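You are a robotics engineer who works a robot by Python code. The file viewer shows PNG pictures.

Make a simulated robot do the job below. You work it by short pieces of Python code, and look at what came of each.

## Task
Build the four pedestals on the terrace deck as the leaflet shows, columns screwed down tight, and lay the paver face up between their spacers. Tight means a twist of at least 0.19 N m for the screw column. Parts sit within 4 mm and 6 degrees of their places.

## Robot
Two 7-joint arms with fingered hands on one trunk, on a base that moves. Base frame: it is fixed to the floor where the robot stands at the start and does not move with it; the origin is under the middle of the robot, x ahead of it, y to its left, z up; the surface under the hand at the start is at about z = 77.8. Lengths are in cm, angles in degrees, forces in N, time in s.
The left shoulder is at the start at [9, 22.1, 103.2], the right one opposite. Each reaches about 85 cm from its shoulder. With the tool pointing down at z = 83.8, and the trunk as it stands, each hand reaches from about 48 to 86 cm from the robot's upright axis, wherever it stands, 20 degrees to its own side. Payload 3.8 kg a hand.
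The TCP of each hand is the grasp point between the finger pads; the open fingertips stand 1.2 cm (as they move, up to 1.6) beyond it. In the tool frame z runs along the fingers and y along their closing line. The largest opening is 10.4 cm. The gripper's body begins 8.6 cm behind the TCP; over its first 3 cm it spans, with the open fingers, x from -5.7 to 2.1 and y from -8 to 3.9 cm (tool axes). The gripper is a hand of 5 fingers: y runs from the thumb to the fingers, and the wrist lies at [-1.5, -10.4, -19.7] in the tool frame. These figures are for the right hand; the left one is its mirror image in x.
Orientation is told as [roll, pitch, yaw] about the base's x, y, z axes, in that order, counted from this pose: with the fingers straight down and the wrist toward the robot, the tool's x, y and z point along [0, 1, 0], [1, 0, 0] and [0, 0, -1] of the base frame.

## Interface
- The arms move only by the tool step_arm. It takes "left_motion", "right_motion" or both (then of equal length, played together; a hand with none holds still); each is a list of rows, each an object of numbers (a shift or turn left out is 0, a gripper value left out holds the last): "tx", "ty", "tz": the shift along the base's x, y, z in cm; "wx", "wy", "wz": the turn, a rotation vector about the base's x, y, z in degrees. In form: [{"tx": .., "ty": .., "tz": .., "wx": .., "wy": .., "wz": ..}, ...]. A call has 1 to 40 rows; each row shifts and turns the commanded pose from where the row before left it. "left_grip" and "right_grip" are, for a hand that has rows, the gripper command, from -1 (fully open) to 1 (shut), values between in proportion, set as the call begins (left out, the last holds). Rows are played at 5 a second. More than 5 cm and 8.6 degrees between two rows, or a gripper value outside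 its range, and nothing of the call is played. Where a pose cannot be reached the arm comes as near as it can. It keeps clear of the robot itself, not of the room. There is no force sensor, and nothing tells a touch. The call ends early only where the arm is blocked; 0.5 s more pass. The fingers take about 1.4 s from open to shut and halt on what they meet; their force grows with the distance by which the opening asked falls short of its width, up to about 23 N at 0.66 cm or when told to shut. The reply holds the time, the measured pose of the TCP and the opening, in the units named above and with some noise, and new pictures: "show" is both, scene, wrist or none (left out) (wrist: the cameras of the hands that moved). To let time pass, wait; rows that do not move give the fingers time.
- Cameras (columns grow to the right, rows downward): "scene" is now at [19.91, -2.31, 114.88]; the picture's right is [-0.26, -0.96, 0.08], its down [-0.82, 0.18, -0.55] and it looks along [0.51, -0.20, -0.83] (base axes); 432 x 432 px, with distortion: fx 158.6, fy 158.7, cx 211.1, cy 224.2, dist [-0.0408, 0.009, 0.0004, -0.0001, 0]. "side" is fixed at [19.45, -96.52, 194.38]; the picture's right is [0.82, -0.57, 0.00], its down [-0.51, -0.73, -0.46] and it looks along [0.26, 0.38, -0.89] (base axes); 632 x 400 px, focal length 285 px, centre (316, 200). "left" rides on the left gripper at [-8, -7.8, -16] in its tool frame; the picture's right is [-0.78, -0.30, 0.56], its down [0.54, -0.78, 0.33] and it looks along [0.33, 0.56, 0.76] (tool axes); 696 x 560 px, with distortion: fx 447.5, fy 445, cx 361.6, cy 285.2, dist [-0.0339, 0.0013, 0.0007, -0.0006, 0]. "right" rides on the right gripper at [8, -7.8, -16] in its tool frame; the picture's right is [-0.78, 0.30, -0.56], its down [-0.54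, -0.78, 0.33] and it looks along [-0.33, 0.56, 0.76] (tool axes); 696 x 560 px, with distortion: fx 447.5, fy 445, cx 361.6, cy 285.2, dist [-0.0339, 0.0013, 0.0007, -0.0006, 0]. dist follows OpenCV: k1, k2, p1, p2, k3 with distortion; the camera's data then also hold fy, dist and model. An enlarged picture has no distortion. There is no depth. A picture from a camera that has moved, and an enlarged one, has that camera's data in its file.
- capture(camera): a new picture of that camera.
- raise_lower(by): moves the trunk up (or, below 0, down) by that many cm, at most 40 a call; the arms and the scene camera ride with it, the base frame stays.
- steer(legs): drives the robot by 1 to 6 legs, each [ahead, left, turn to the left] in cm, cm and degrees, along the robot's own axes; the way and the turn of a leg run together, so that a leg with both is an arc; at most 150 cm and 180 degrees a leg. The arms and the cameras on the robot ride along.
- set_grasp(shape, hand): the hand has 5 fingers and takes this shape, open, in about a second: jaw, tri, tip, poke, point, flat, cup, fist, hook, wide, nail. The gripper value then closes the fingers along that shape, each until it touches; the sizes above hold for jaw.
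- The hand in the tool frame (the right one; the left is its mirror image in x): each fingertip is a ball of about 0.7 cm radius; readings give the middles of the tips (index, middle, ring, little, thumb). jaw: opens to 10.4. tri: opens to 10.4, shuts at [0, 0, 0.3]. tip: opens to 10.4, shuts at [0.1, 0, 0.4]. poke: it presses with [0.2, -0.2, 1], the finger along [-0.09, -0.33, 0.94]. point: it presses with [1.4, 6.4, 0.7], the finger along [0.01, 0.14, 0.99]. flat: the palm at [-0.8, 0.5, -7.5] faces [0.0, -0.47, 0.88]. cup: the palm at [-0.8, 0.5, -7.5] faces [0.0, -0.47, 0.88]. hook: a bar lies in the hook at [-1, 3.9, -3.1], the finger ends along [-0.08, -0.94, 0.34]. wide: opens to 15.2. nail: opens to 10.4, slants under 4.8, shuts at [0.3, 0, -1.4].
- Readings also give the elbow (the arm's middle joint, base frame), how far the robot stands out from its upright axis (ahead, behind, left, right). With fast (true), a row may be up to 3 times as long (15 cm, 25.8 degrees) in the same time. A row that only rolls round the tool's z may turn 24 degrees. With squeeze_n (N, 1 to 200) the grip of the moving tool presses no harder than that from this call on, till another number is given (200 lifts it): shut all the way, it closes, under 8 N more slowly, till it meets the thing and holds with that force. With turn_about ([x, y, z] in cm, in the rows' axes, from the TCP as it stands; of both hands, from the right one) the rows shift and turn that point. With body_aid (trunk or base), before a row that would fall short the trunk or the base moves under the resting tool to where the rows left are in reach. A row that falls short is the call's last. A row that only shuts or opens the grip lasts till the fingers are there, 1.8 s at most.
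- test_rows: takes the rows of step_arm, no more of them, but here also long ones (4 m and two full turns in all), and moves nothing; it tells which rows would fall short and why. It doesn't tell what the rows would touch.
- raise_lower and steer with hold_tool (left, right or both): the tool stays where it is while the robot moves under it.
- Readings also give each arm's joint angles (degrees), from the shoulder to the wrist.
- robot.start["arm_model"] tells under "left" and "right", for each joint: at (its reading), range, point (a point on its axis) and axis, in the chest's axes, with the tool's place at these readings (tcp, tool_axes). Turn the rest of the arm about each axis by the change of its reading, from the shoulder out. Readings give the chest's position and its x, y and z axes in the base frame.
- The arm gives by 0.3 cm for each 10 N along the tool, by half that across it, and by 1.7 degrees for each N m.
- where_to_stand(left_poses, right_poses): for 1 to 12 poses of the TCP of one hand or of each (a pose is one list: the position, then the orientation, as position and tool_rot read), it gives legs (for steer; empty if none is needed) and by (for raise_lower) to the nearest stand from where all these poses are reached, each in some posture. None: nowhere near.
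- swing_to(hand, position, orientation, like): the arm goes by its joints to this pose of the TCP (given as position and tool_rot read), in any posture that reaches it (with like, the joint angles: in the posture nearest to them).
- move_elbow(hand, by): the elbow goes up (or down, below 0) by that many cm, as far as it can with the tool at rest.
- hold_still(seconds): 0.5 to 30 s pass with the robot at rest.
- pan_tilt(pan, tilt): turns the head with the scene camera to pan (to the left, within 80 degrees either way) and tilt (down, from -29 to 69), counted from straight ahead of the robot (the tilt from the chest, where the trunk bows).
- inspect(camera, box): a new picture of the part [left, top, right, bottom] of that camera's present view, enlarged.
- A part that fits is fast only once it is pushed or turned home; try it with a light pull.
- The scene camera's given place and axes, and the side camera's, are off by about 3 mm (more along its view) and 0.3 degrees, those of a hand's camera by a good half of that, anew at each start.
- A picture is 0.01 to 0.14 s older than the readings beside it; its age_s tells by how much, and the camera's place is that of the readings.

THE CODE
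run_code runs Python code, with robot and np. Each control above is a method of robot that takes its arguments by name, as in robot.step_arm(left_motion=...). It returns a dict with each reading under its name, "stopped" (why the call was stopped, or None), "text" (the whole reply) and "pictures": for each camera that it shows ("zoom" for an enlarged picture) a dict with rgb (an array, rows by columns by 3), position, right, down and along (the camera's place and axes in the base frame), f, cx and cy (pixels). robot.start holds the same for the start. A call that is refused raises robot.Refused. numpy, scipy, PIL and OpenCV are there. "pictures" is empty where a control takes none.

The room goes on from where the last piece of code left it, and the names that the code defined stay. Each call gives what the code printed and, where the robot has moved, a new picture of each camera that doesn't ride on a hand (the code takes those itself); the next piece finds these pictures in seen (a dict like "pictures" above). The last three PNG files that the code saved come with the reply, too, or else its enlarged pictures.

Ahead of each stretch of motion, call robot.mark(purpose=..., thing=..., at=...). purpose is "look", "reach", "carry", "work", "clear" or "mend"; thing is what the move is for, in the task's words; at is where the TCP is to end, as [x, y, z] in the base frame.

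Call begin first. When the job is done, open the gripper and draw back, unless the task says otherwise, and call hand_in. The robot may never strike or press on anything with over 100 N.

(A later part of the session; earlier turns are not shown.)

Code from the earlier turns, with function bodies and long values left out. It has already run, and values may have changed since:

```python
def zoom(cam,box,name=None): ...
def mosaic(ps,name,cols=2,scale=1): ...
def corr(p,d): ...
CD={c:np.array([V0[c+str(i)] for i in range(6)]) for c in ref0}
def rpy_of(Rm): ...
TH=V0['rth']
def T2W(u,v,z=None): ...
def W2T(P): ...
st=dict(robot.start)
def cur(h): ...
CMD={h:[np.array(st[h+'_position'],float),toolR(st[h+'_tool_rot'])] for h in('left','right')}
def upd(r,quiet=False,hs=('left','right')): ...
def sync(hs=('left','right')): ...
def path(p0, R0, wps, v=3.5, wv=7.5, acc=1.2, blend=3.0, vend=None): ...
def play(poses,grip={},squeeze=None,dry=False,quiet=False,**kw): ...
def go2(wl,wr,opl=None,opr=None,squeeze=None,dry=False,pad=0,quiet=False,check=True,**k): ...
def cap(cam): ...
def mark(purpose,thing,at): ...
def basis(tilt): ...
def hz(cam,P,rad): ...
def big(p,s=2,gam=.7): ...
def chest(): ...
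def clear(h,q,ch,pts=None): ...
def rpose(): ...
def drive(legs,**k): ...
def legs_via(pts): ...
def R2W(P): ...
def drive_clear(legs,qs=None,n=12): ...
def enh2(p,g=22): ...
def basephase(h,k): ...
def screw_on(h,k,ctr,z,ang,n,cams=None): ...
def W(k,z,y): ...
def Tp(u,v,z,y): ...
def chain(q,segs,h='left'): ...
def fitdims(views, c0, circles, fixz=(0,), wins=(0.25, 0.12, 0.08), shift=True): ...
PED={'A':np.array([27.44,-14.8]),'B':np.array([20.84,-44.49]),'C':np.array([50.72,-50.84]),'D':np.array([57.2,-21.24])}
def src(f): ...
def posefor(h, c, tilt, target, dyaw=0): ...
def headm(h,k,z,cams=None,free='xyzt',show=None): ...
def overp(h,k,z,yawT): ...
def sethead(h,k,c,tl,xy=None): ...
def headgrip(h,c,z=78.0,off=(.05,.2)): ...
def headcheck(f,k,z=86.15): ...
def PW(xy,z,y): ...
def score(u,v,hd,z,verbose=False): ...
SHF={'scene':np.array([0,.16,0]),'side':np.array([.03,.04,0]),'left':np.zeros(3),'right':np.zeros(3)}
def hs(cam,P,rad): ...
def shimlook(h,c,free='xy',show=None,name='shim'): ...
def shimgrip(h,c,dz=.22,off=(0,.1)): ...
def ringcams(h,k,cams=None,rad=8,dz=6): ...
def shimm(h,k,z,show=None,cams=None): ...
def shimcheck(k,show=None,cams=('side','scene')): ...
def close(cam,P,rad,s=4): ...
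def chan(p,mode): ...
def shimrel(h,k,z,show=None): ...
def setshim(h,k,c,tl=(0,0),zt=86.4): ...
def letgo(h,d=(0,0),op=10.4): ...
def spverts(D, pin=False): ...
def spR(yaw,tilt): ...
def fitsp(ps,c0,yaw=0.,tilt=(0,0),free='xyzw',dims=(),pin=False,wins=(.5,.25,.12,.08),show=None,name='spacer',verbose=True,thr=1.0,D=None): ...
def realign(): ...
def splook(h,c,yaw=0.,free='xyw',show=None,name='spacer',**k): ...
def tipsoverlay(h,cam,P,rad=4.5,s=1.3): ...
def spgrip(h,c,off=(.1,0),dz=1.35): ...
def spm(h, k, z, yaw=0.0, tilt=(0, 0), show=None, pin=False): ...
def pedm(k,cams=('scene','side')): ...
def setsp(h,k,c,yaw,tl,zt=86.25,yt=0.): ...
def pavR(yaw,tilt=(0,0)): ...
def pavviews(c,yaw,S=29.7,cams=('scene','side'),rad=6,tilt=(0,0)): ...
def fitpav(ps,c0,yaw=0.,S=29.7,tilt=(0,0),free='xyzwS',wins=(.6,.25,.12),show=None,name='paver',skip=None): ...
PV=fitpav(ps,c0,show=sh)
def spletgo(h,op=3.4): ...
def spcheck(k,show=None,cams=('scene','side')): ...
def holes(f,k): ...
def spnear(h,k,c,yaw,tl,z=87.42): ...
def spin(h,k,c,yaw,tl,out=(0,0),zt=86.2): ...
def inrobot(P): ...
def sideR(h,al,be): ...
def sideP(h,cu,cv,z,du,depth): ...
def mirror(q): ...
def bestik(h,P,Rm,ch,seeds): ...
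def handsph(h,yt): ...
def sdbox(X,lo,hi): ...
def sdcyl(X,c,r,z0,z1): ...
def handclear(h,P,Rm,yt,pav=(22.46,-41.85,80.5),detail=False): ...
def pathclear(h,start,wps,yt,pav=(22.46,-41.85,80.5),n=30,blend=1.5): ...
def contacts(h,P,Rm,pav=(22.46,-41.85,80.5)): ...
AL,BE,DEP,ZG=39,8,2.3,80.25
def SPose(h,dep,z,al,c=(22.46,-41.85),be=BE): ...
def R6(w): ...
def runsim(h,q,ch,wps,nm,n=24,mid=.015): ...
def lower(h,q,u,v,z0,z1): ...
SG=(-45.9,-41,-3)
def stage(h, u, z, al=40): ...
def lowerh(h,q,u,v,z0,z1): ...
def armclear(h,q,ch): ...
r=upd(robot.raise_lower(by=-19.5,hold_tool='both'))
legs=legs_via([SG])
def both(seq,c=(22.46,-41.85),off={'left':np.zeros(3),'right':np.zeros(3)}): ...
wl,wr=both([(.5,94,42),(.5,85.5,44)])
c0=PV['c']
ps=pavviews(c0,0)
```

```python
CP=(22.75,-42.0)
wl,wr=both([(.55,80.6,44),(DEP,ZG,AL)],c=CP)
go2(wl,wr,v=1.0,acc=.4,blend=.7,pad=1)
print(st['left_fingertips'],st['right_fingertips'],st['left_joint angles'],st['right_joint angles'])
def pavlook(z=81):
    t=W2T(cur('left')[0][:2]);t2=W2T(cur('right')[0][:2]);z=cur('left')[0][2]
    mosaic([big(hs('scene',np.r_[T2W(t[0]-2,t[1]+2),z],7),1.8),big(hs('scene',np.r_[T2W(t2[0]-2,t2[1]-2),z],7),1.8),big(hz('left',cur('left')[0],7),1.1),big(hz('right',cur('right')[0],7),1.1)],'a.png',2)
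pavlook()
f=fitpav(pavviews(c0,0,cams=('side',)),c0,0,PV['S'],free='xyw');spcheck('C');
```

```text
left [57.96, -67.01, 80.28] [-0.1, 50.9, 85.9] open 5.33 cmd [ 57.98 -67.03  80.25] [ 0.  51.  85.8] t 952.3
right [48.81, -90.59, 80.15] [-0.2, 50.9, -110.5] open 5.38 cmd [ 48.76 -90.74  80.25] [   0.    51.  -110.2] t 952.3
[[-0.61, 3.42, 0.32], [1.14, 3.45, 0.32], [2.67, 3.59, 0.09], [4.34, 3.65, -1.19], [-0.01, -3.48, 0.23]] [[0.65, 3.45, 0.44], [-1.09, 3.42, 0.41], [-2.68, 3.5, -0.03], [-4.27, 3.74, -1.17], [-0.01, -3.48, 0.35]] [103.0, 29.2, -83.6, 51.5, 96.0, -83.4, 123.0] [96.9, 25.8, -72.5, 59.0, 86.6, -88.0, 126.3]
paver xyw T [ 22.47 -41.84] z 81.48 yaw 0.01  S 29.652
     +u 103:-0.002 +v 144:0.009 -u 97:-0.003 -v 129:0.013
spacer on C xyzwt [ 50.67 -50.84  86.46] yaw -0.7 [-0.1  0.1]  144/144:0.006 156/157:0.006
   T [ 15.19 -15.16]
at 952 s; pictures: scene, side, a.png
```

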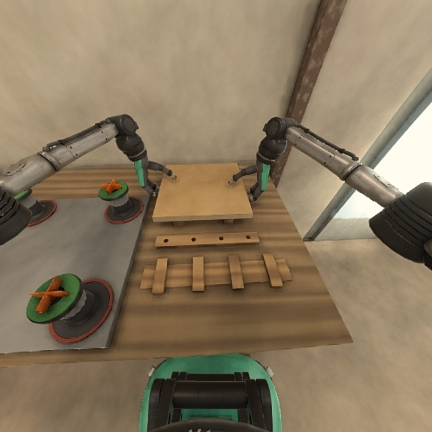

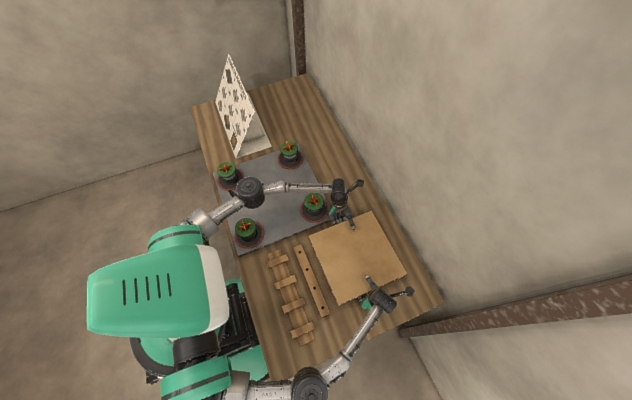

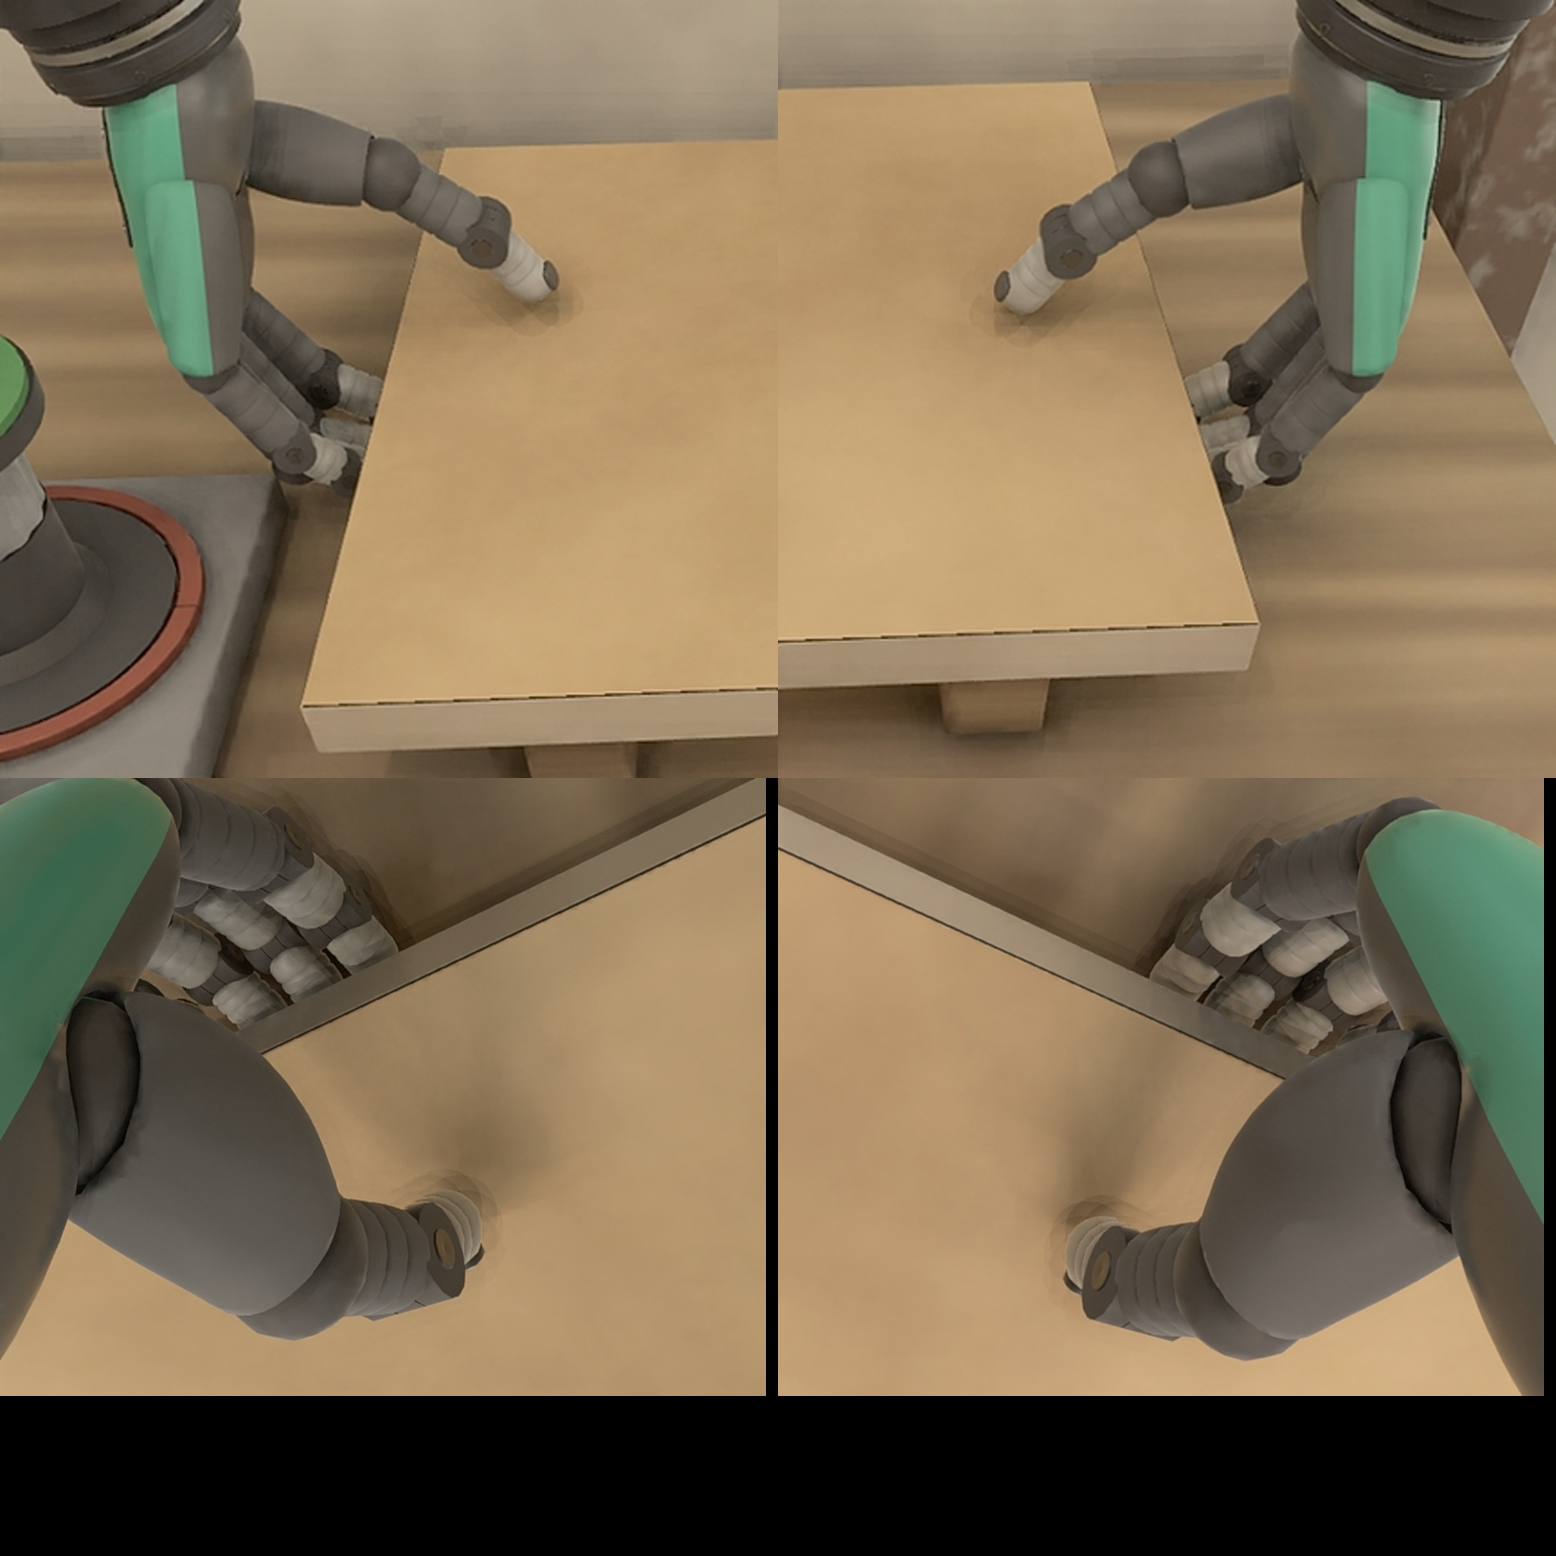

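```python
wl,wr=both([(DEP+.1,80.48,AL)],c=CP)
go2(wl,wr,opl=0,opr=0,squeeze=200,v=.15,acc=.2,pad=7)
print(st['left_fingertips'],st['right_fingertips'])
pavlook()
f=fitpav(pavviews(c0,0),c0,0,PV['S'],free='xyzwt')
```

```text
left [58.0, -66.97, 80.25] [-0.1, 51.9, 86.1] open 1.98 cmd [ 57.96 -67.13  80.48] [ 0.  51.  85.8] t 955.0
right [48.77, -90.61, 80.46] [-0.2, 51.7, -110.6] open 2.23 cmd [ 48.79 -90.64  80.48] [   0.    51.  -110.2] t 955.0
[[-0.6, 1.52, 0.45], [0.97, 1.31, 0.4], [2.68, 1.59, 0.05], [4.21, 2.75, -1.32], [0.0, -2.31, 0.19]] [[0.68, 1.65, 0.42], [-0.97, 1.43, 0.4], [-2.8, 1.74, -0.03], [-4.24, 2.99, -1.2], [0.1, -2.1, 0.22]]
paver xyzwt T [ 22.49 -41.84] z 81.39 yaw 0.04 [ 0.03 -0.01] S 29.652
     +u 84:-0.005 +v 117:-0.012 -u 76:0.009 -v 105:0.027
     +u 103:0.015 +v 146:0.038 -u 97:0.002 -v 129:0.001
at 955 s; pictures: scene, side, a.png
```

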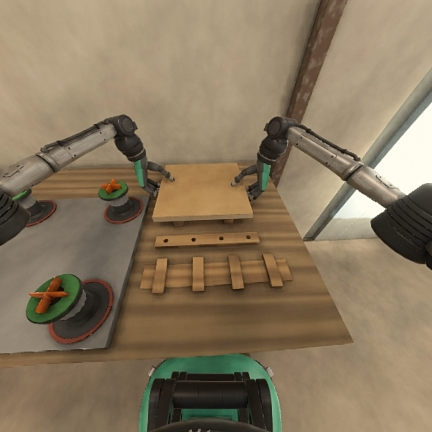

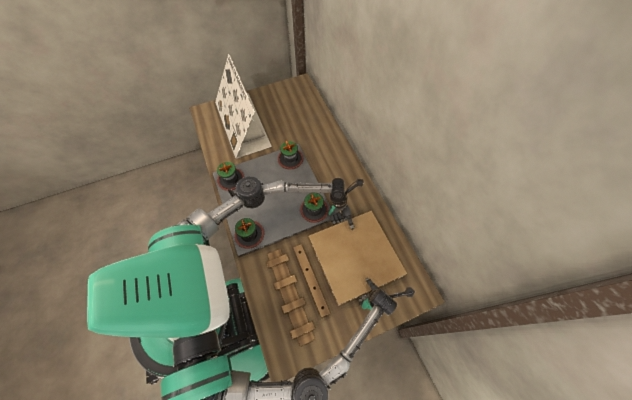

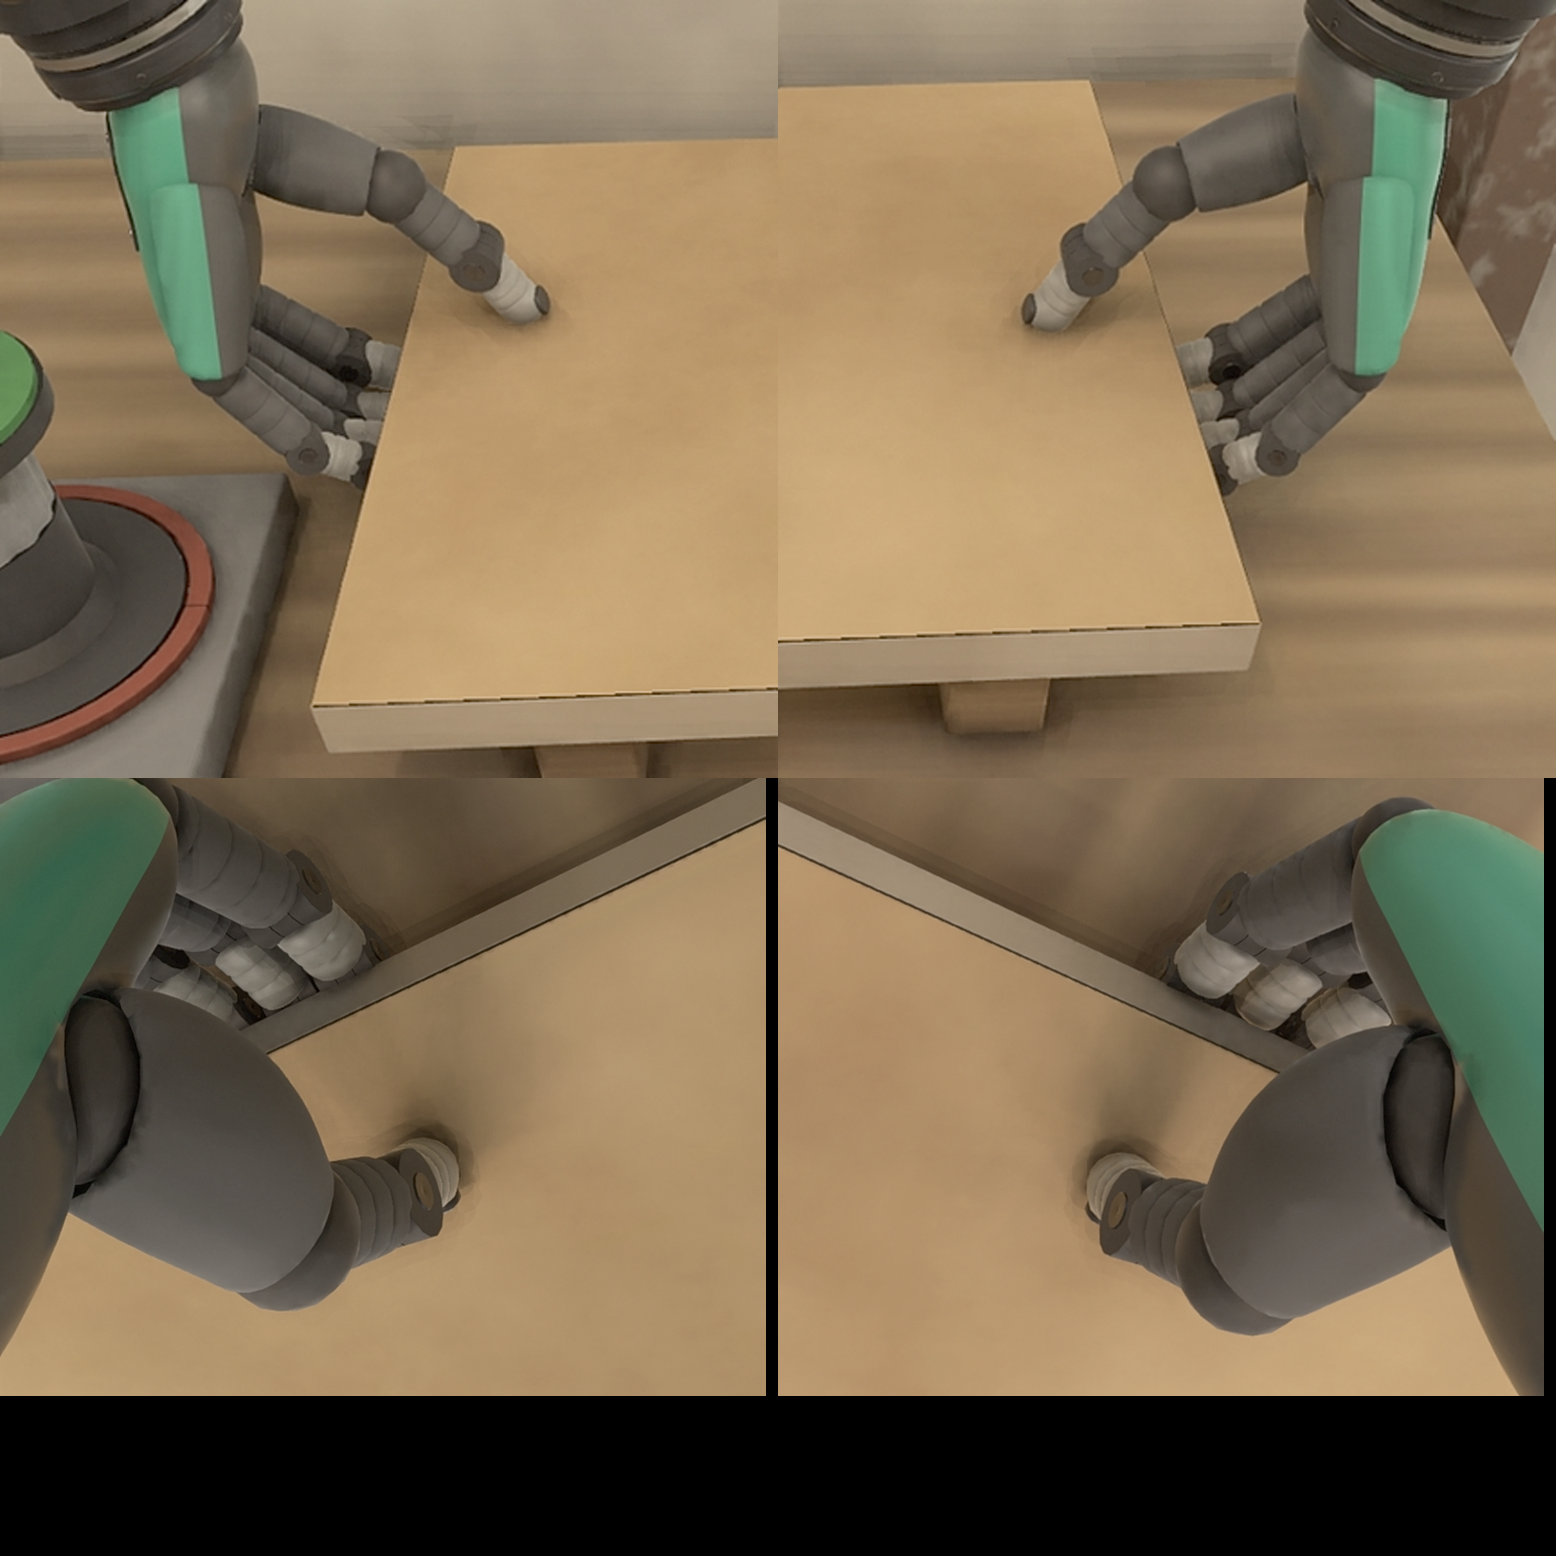

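```python
def pavmove(c,wps,pad=1,dry=False,**k):
    # rigid move of both hands: the point c goes through the waypoints [x,y,z] or [x,y,z,R]
    c=np.array(c,float);ps=path(c,np.eye(3),wps,**k)[0]();ps+=[ps[-1]]*pad
    return play({h:[(p+Rm@(CMD[h][0]-c),Rm@CMD[h][1]) for p,Rm in ps] for h in ('left','right')},{},None,dry)
mark('carry','paver',SPose('left',DEP,87.5,AL,c=(0,0)))
pavmove(c0,[list(c0+[0,0,1.5])],v=.35,acc=.2,pad=3)
print(st['left_fingertips'],st['right_fingertips'])
pavlook()
c1=c0+[0,0,1.1];f=fitpav(pavviews(c1,0),c1,0,PV['S'],free='xyzwt',wins=(1.2,.6,.25,.12))
```

```text
left [58.4, -67.13, 81.78] [0.3, 51.8, 86.2] open 1.9 cmd [ 57.96 -67.13  81.98] [ 0.  51.  85.8] t 957.1
right [49.04, -90.81, 81.65] [0.0, 52.1, -110.4] open 2.14 cmd [ 48.79 -90.64  81.98] [   0.    51.  -110.2] t 957.1
[[-0.63, 1.74, 0.41], [1.01, 1.43, 0.5], [2.69, 1.73, 0.09], [4.21, 2.75, -1.32], [-0.12, -2.07, 0.25]] [[0.77, 2.01, 0.32], [-1.06, 1.61, 0.5], [-2.75, 2.0, 0.01], [-4.21, 3.02, -1.24], [0.08, -1.8, 0.05]]
paver xyzwt T [ 22.91 -41.92] z 82.48 yaw 0.13 [1.04 1.87] S 29.652
     +u 75:-0.005 +v 120:-0.009 -u 75:0.010 -v 109:0.044
     +u 103:0.013 +v 145:0.039 -u 97:0.003 -v 127:0.000
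at 957 s; pictures: scene, side, a.png
```

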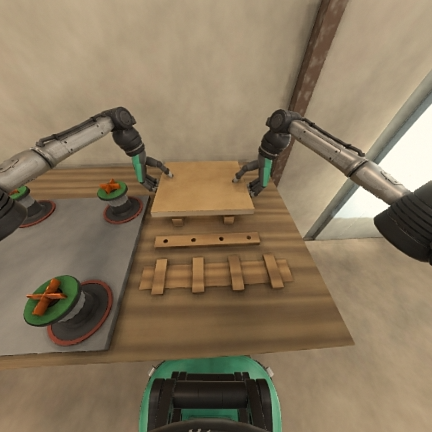

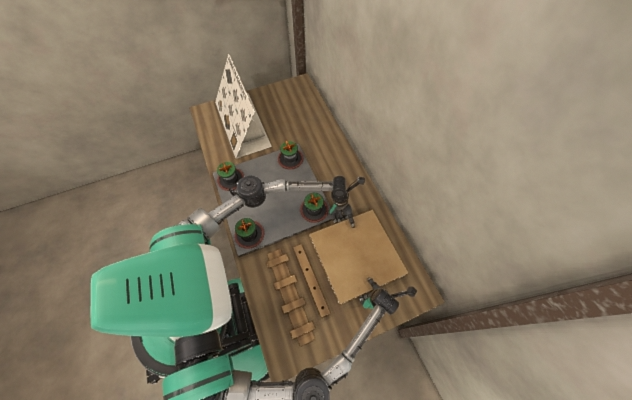

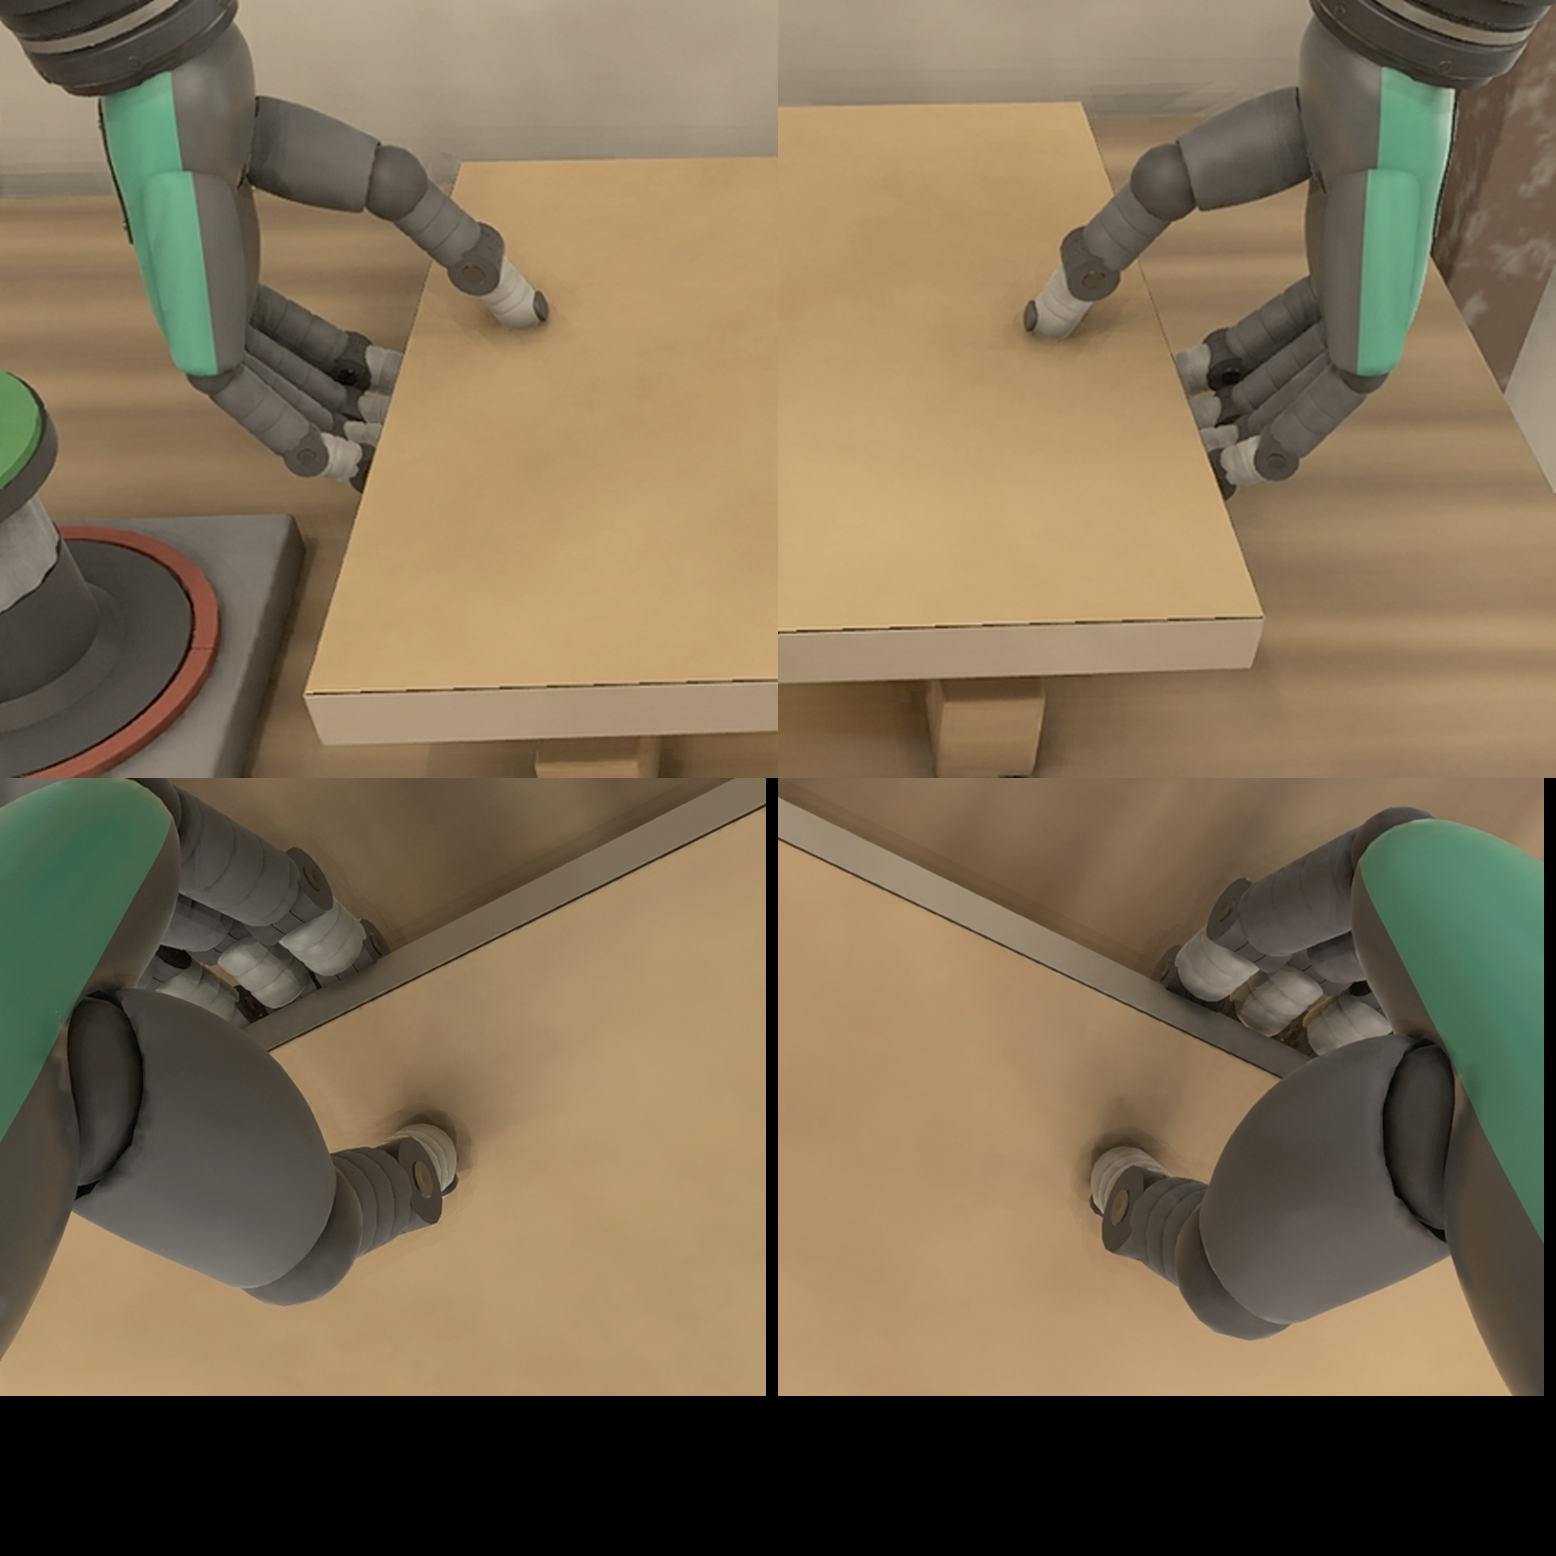

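```python
c1=f['c'];Rl=basis(f['tilt']).T
tgt=np.r_[T2W(15,-41.9),93.2]
def inhand(f):
    Rp=pavR(f['yaw'],f['tilt']);return {h:(Rp.T@(cur(h)[0]-f['c'])).round(2) for h in ('left','right')}
print(inhand(f))
pavmove(c1,[[*(c1+[0,0,6]),Rl],[*tgt,Rl]],v=1.3,acc=.3,blend=2.5,pad=2)
print(st['left_fingertips'],st['right_fingertips'],st['left_joint angles'],st['right_joint angles'],st['left_elbow'],st['right_elbow'])
pavlook()
f=fitpav(pavviews(tgt,0),tgt,0,PV['S'],free='xyzwt',wins=(1.5,.7,.25,.12));print(inhand(f))
```

```text
{'left': array([ 3.33, 12.45, -0.72]), 'right': array([ -0.87, -12.66,  -0.72])}
left [50.06, -65.29, 92.78] [-2.9, 52.0, 83.5] open 1.88 cmd [ 50.25 -65.45  92.67] [-3.1 51.9 83.3] t 962.3
right [40.88, -89.06, 92.98] [3.1, 50.9, -108.1] open 2.14 cmd [ 41.07 -88.96  92.8 ] [   3.3   50.6 -107.6] t 962.3
[[-0.63, 1.74, 0.41], [0.97, 1.45, 0.51], [2.69, 1.73, 0.09], [4.21, 2.75, -1.32], [-0.06, -1.88, 0.17]] [[0.77, 2.01, 0.32], [-1.06, 1.58, 0.49], [-2.75, 2.0, 0.01], [-4.21, 3.02, -1.24], [0.11, -1.66, 0.06]] [111.6, 45.3, -78.0, 82.3, 99.6, -92.6, 139.8] [103.0, 39.2, -65.1, 87.4, 92.4, -99.6, 143.3] [26.88, -32.48, 104.43] [8.02, -109.44, 101.62]
paver xyzwt T [ 14.58 -41.96] z 93.54 yaw -0.11 [0.2  1.16] S 29.652
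     +u 66:-0.006 +v 97:0.002 -u 59:0.046 -v 100:0.042
     +u 94:0.026 +v 130:0.037 -u 88:0.002 -v 107:0.004
{'left': array([ 3.05, 12.55, -0.69]), 'right': array([ -0.85, -12.63,  -0.59])}
at 962 s; pictures: scene, side, a.png
```

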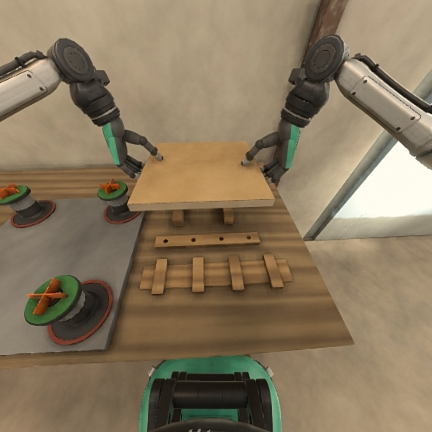

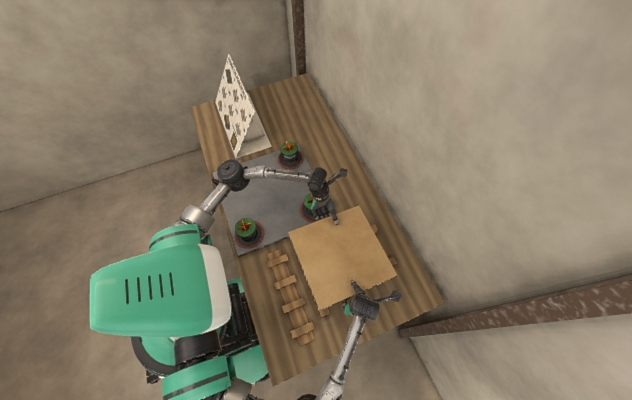

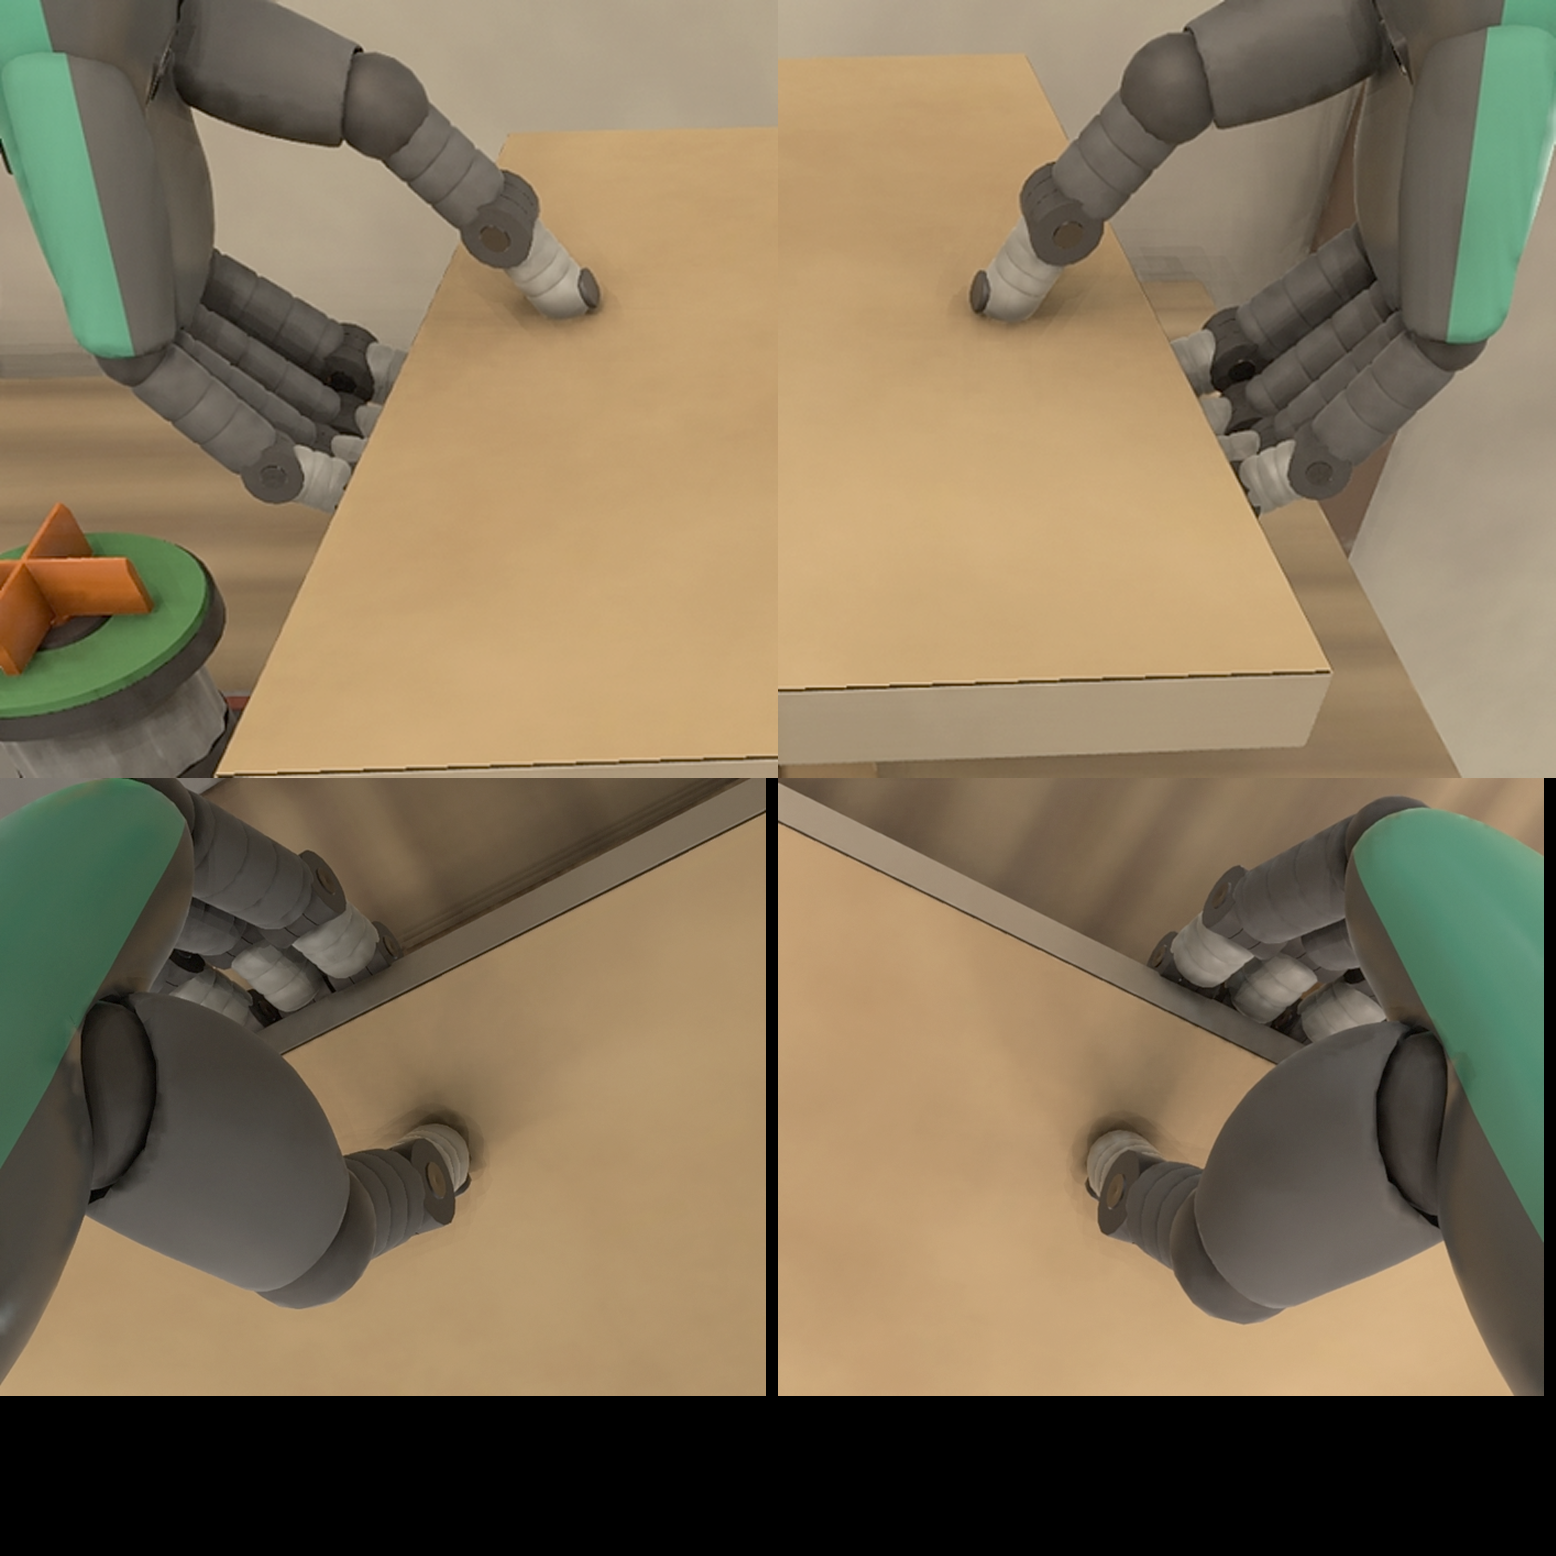

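```python
ur,vr=W2T(rpose()[:2]);hd=rpose()[2]-TH;pc=W2T(f['c'][:2])
legs=legs_via([(ur-pc[0]+3,vr+8,hd),(ur-pc[0],vr-pc[1]-2.5,hd)]);print(legs,drive_clear(legs)[0])
rel=f['c']-(cur('left')[0]+cur('right')[0])/2
drive(legs)
print(st['left_fingertips'],st['right_fingertips'],st['left_elbow'],st['right_elbow'],clear('left',np.array(st['left_joint angles']),chest()))
cp=(cur('left')[0]+cur('right')[0])/2+rel
realign()
f=fitpav(pavviews(cp,0),cp,0,PV['S'],tilt=f['tilt'],free='xyzwt',wins=(1.5,.7,.25,.12));print(inhand(f))
```

```text
[[-12.0, 7.3, 0.0], [-4.9, 31.2, 0.0]] ((6.2, 'hand'), 'left', [-61.0, -2.0, -3.0])
robot [-20.77, -21.55, -15.9] T [-60.8  -1.6] -3.7 chest [-14.96, -23.37, 103.37] t 966.0
  left [44.11, -24.0, 92.56] [-2.6, 52.0, 83.6] [111.7, 45.1, -78.0, 82.1, 99.5, -92.8, 139.9]
  right [34.68, -47.6, 92.82] [3.0, 50.9, -108.5] [103.0, 39.2, -65.1, 87.3, 92.4, -99.6, 143.3]
[[-0.63, 1.74, 0.41], [0.97, 1.45, 0.51], [2.69, 1.73, 0.09], [4.21, 2.75, -1.32], [-0.06, -1.88, 0.17]] [[0.77, 2.01, 0.32], [-1.06, 1.58, 0.49], [-2.75, 2.0, 0.01], [-4.21, 3.02, -1.24], [0.17, -1.72, 0.03]] [20.99, 8.86, 104.76] [1.3, -67.46, 101.64] (6.4, 'hand')
scene A [0.   0.13 0.  ] 66
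scene B [0.   0.09 0.  ] 62
scene C [0.33 0.19 0.  ] 1
scene D need at least one array to concatenate
scene [0.   0.11 0.  ]
side A [0.03 0.   0.  ] 28
side B [0.02 0.05 0.  ] 49
side C [0.06 0.06 0.  ] 57
side D [0.03 0.07 0.  ] 24
side [0.06 0.06 0.  ]
paver xyzwt T [-0.03 -2.84] z 93.54 yaw -0.37 [0.31 1.47] S 29.652
     +u 64:-0.044 +v 89:-0.021 -u 58:0.048 -v 100:0.012
     +u 107:0.055 +v 119:0.072 -u 110:0.006 -v 70:-0.018
{'left': array([ 3.07, 12.54, -0.89]), 'right': array([ -1.  , -12.54,  -0.75])}
at 966 s; pictures: scene, side, 2200_zoom.png, 2202_zoom.png, 2204_zoom.png
```

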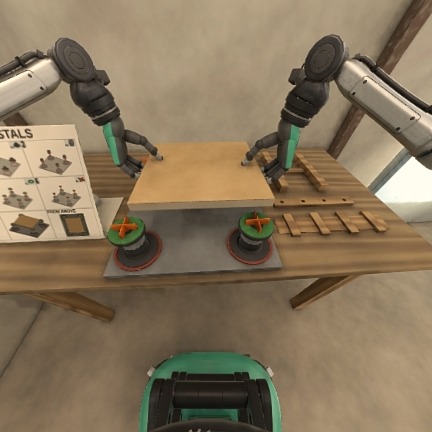

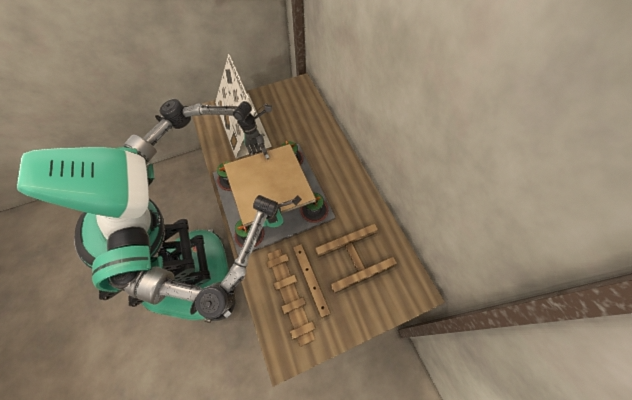

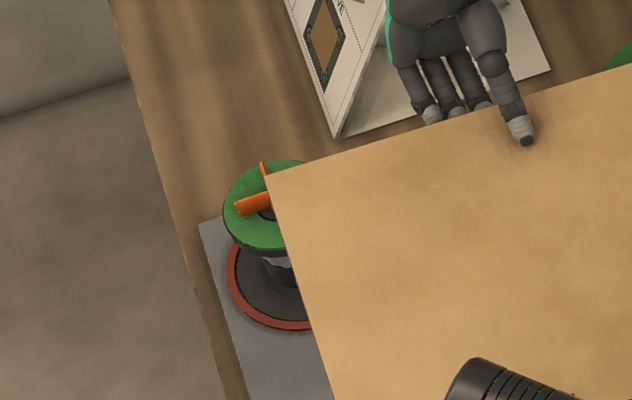

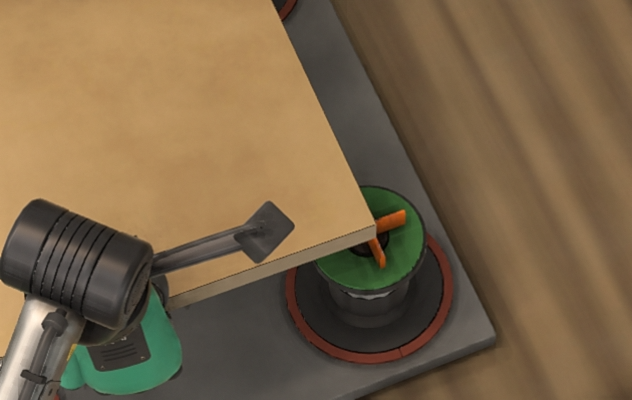

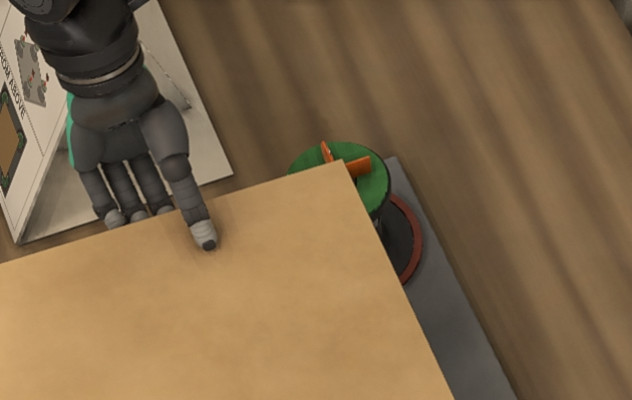

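```python
SHF['side']=np.array([.04,.04,0])
def pavto(f,tu,tv,z,yaw=0.,via=None,**k):
    Rc=pavR(yaw)@pavR(f['yaw'],f['tilt']).T;t=np.r_[T2W(tu,tv),z]
    wps=([[*np.r_[t[:2],via],Rc]] if via else [])+[[*t,Rc]]
    pavmove(f['c'],wps,**k);return t
cp=pavto(f,.03,-.01,91.3,via=92.3,v=.7,acc=.25,blend=.8,pad=2)
print(clear('left',np.array(st['left_joint angles']),chest()),st['left_fingertips'],st['right_fingertips'])
f=fitpav(pavviews(cp,0),cp,0,PV['S'],free='xyzwt',wins=(1.,.5,.25,.12));print(inhand(f))
mosaic([big(cap('left'),1.3),big(cap('right'),1.3),big(hs('scene',np.r_[PED['A'],88],6),1.7),big(hs('scene',np.r_[PED['B'],88],6),1.7)],'a.png',2)
mosaic([close('side',np.r_[PED[k],88.5],5) for k in 'ABCD'],'b.png',4,.75)
```

```text
left [44.63, -21.31, 90.43] [-4.5, 52.1, 82.2] open 1.9 cmd [ 44.71 -21.22  90.41] [-5.  52.1 82. ] t 968.4
right [35.33, -44.94, 90.52] [5.5, 50.8, -106.4] open 2.15 cmd [ 35.43 -44.88  90.55] [   5.4   51.  -106.3] t 968.4
(3.4, 'hand') [[-0.59, 1.79, 0.41], [0.97, 1.45, 0.51], [2.69, 1.73, 0.09], [4.21, 2.75, -1.32], [-0.06, -1.88, 0.17]] [[0.77, 2.01, 0.32], [-1.12, 1.78, 0.48], [-2.75, 2.0, 0.01], [-4.21, 3.02, -1.24], [0.1, -1.67, 0.07]]
paver xyzwt T [-0.04 -0.1 ] z 91.24 yaw 0.06 [0.25 0.23] S 29.652
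     +u 70:-0.005 +v 97:-0.028 -u 60:0.011 -v 100:0.014
     +u 120:0.060 +v 137:0.038 -u 103:0.008 -v 78:-0.003
{'left': array([ 3.1 , 12.52, -0.84]), 'right': array([ -1.03, -12.54,  -0.68])}
at 968 s; pictures: scene, side, a.png
```

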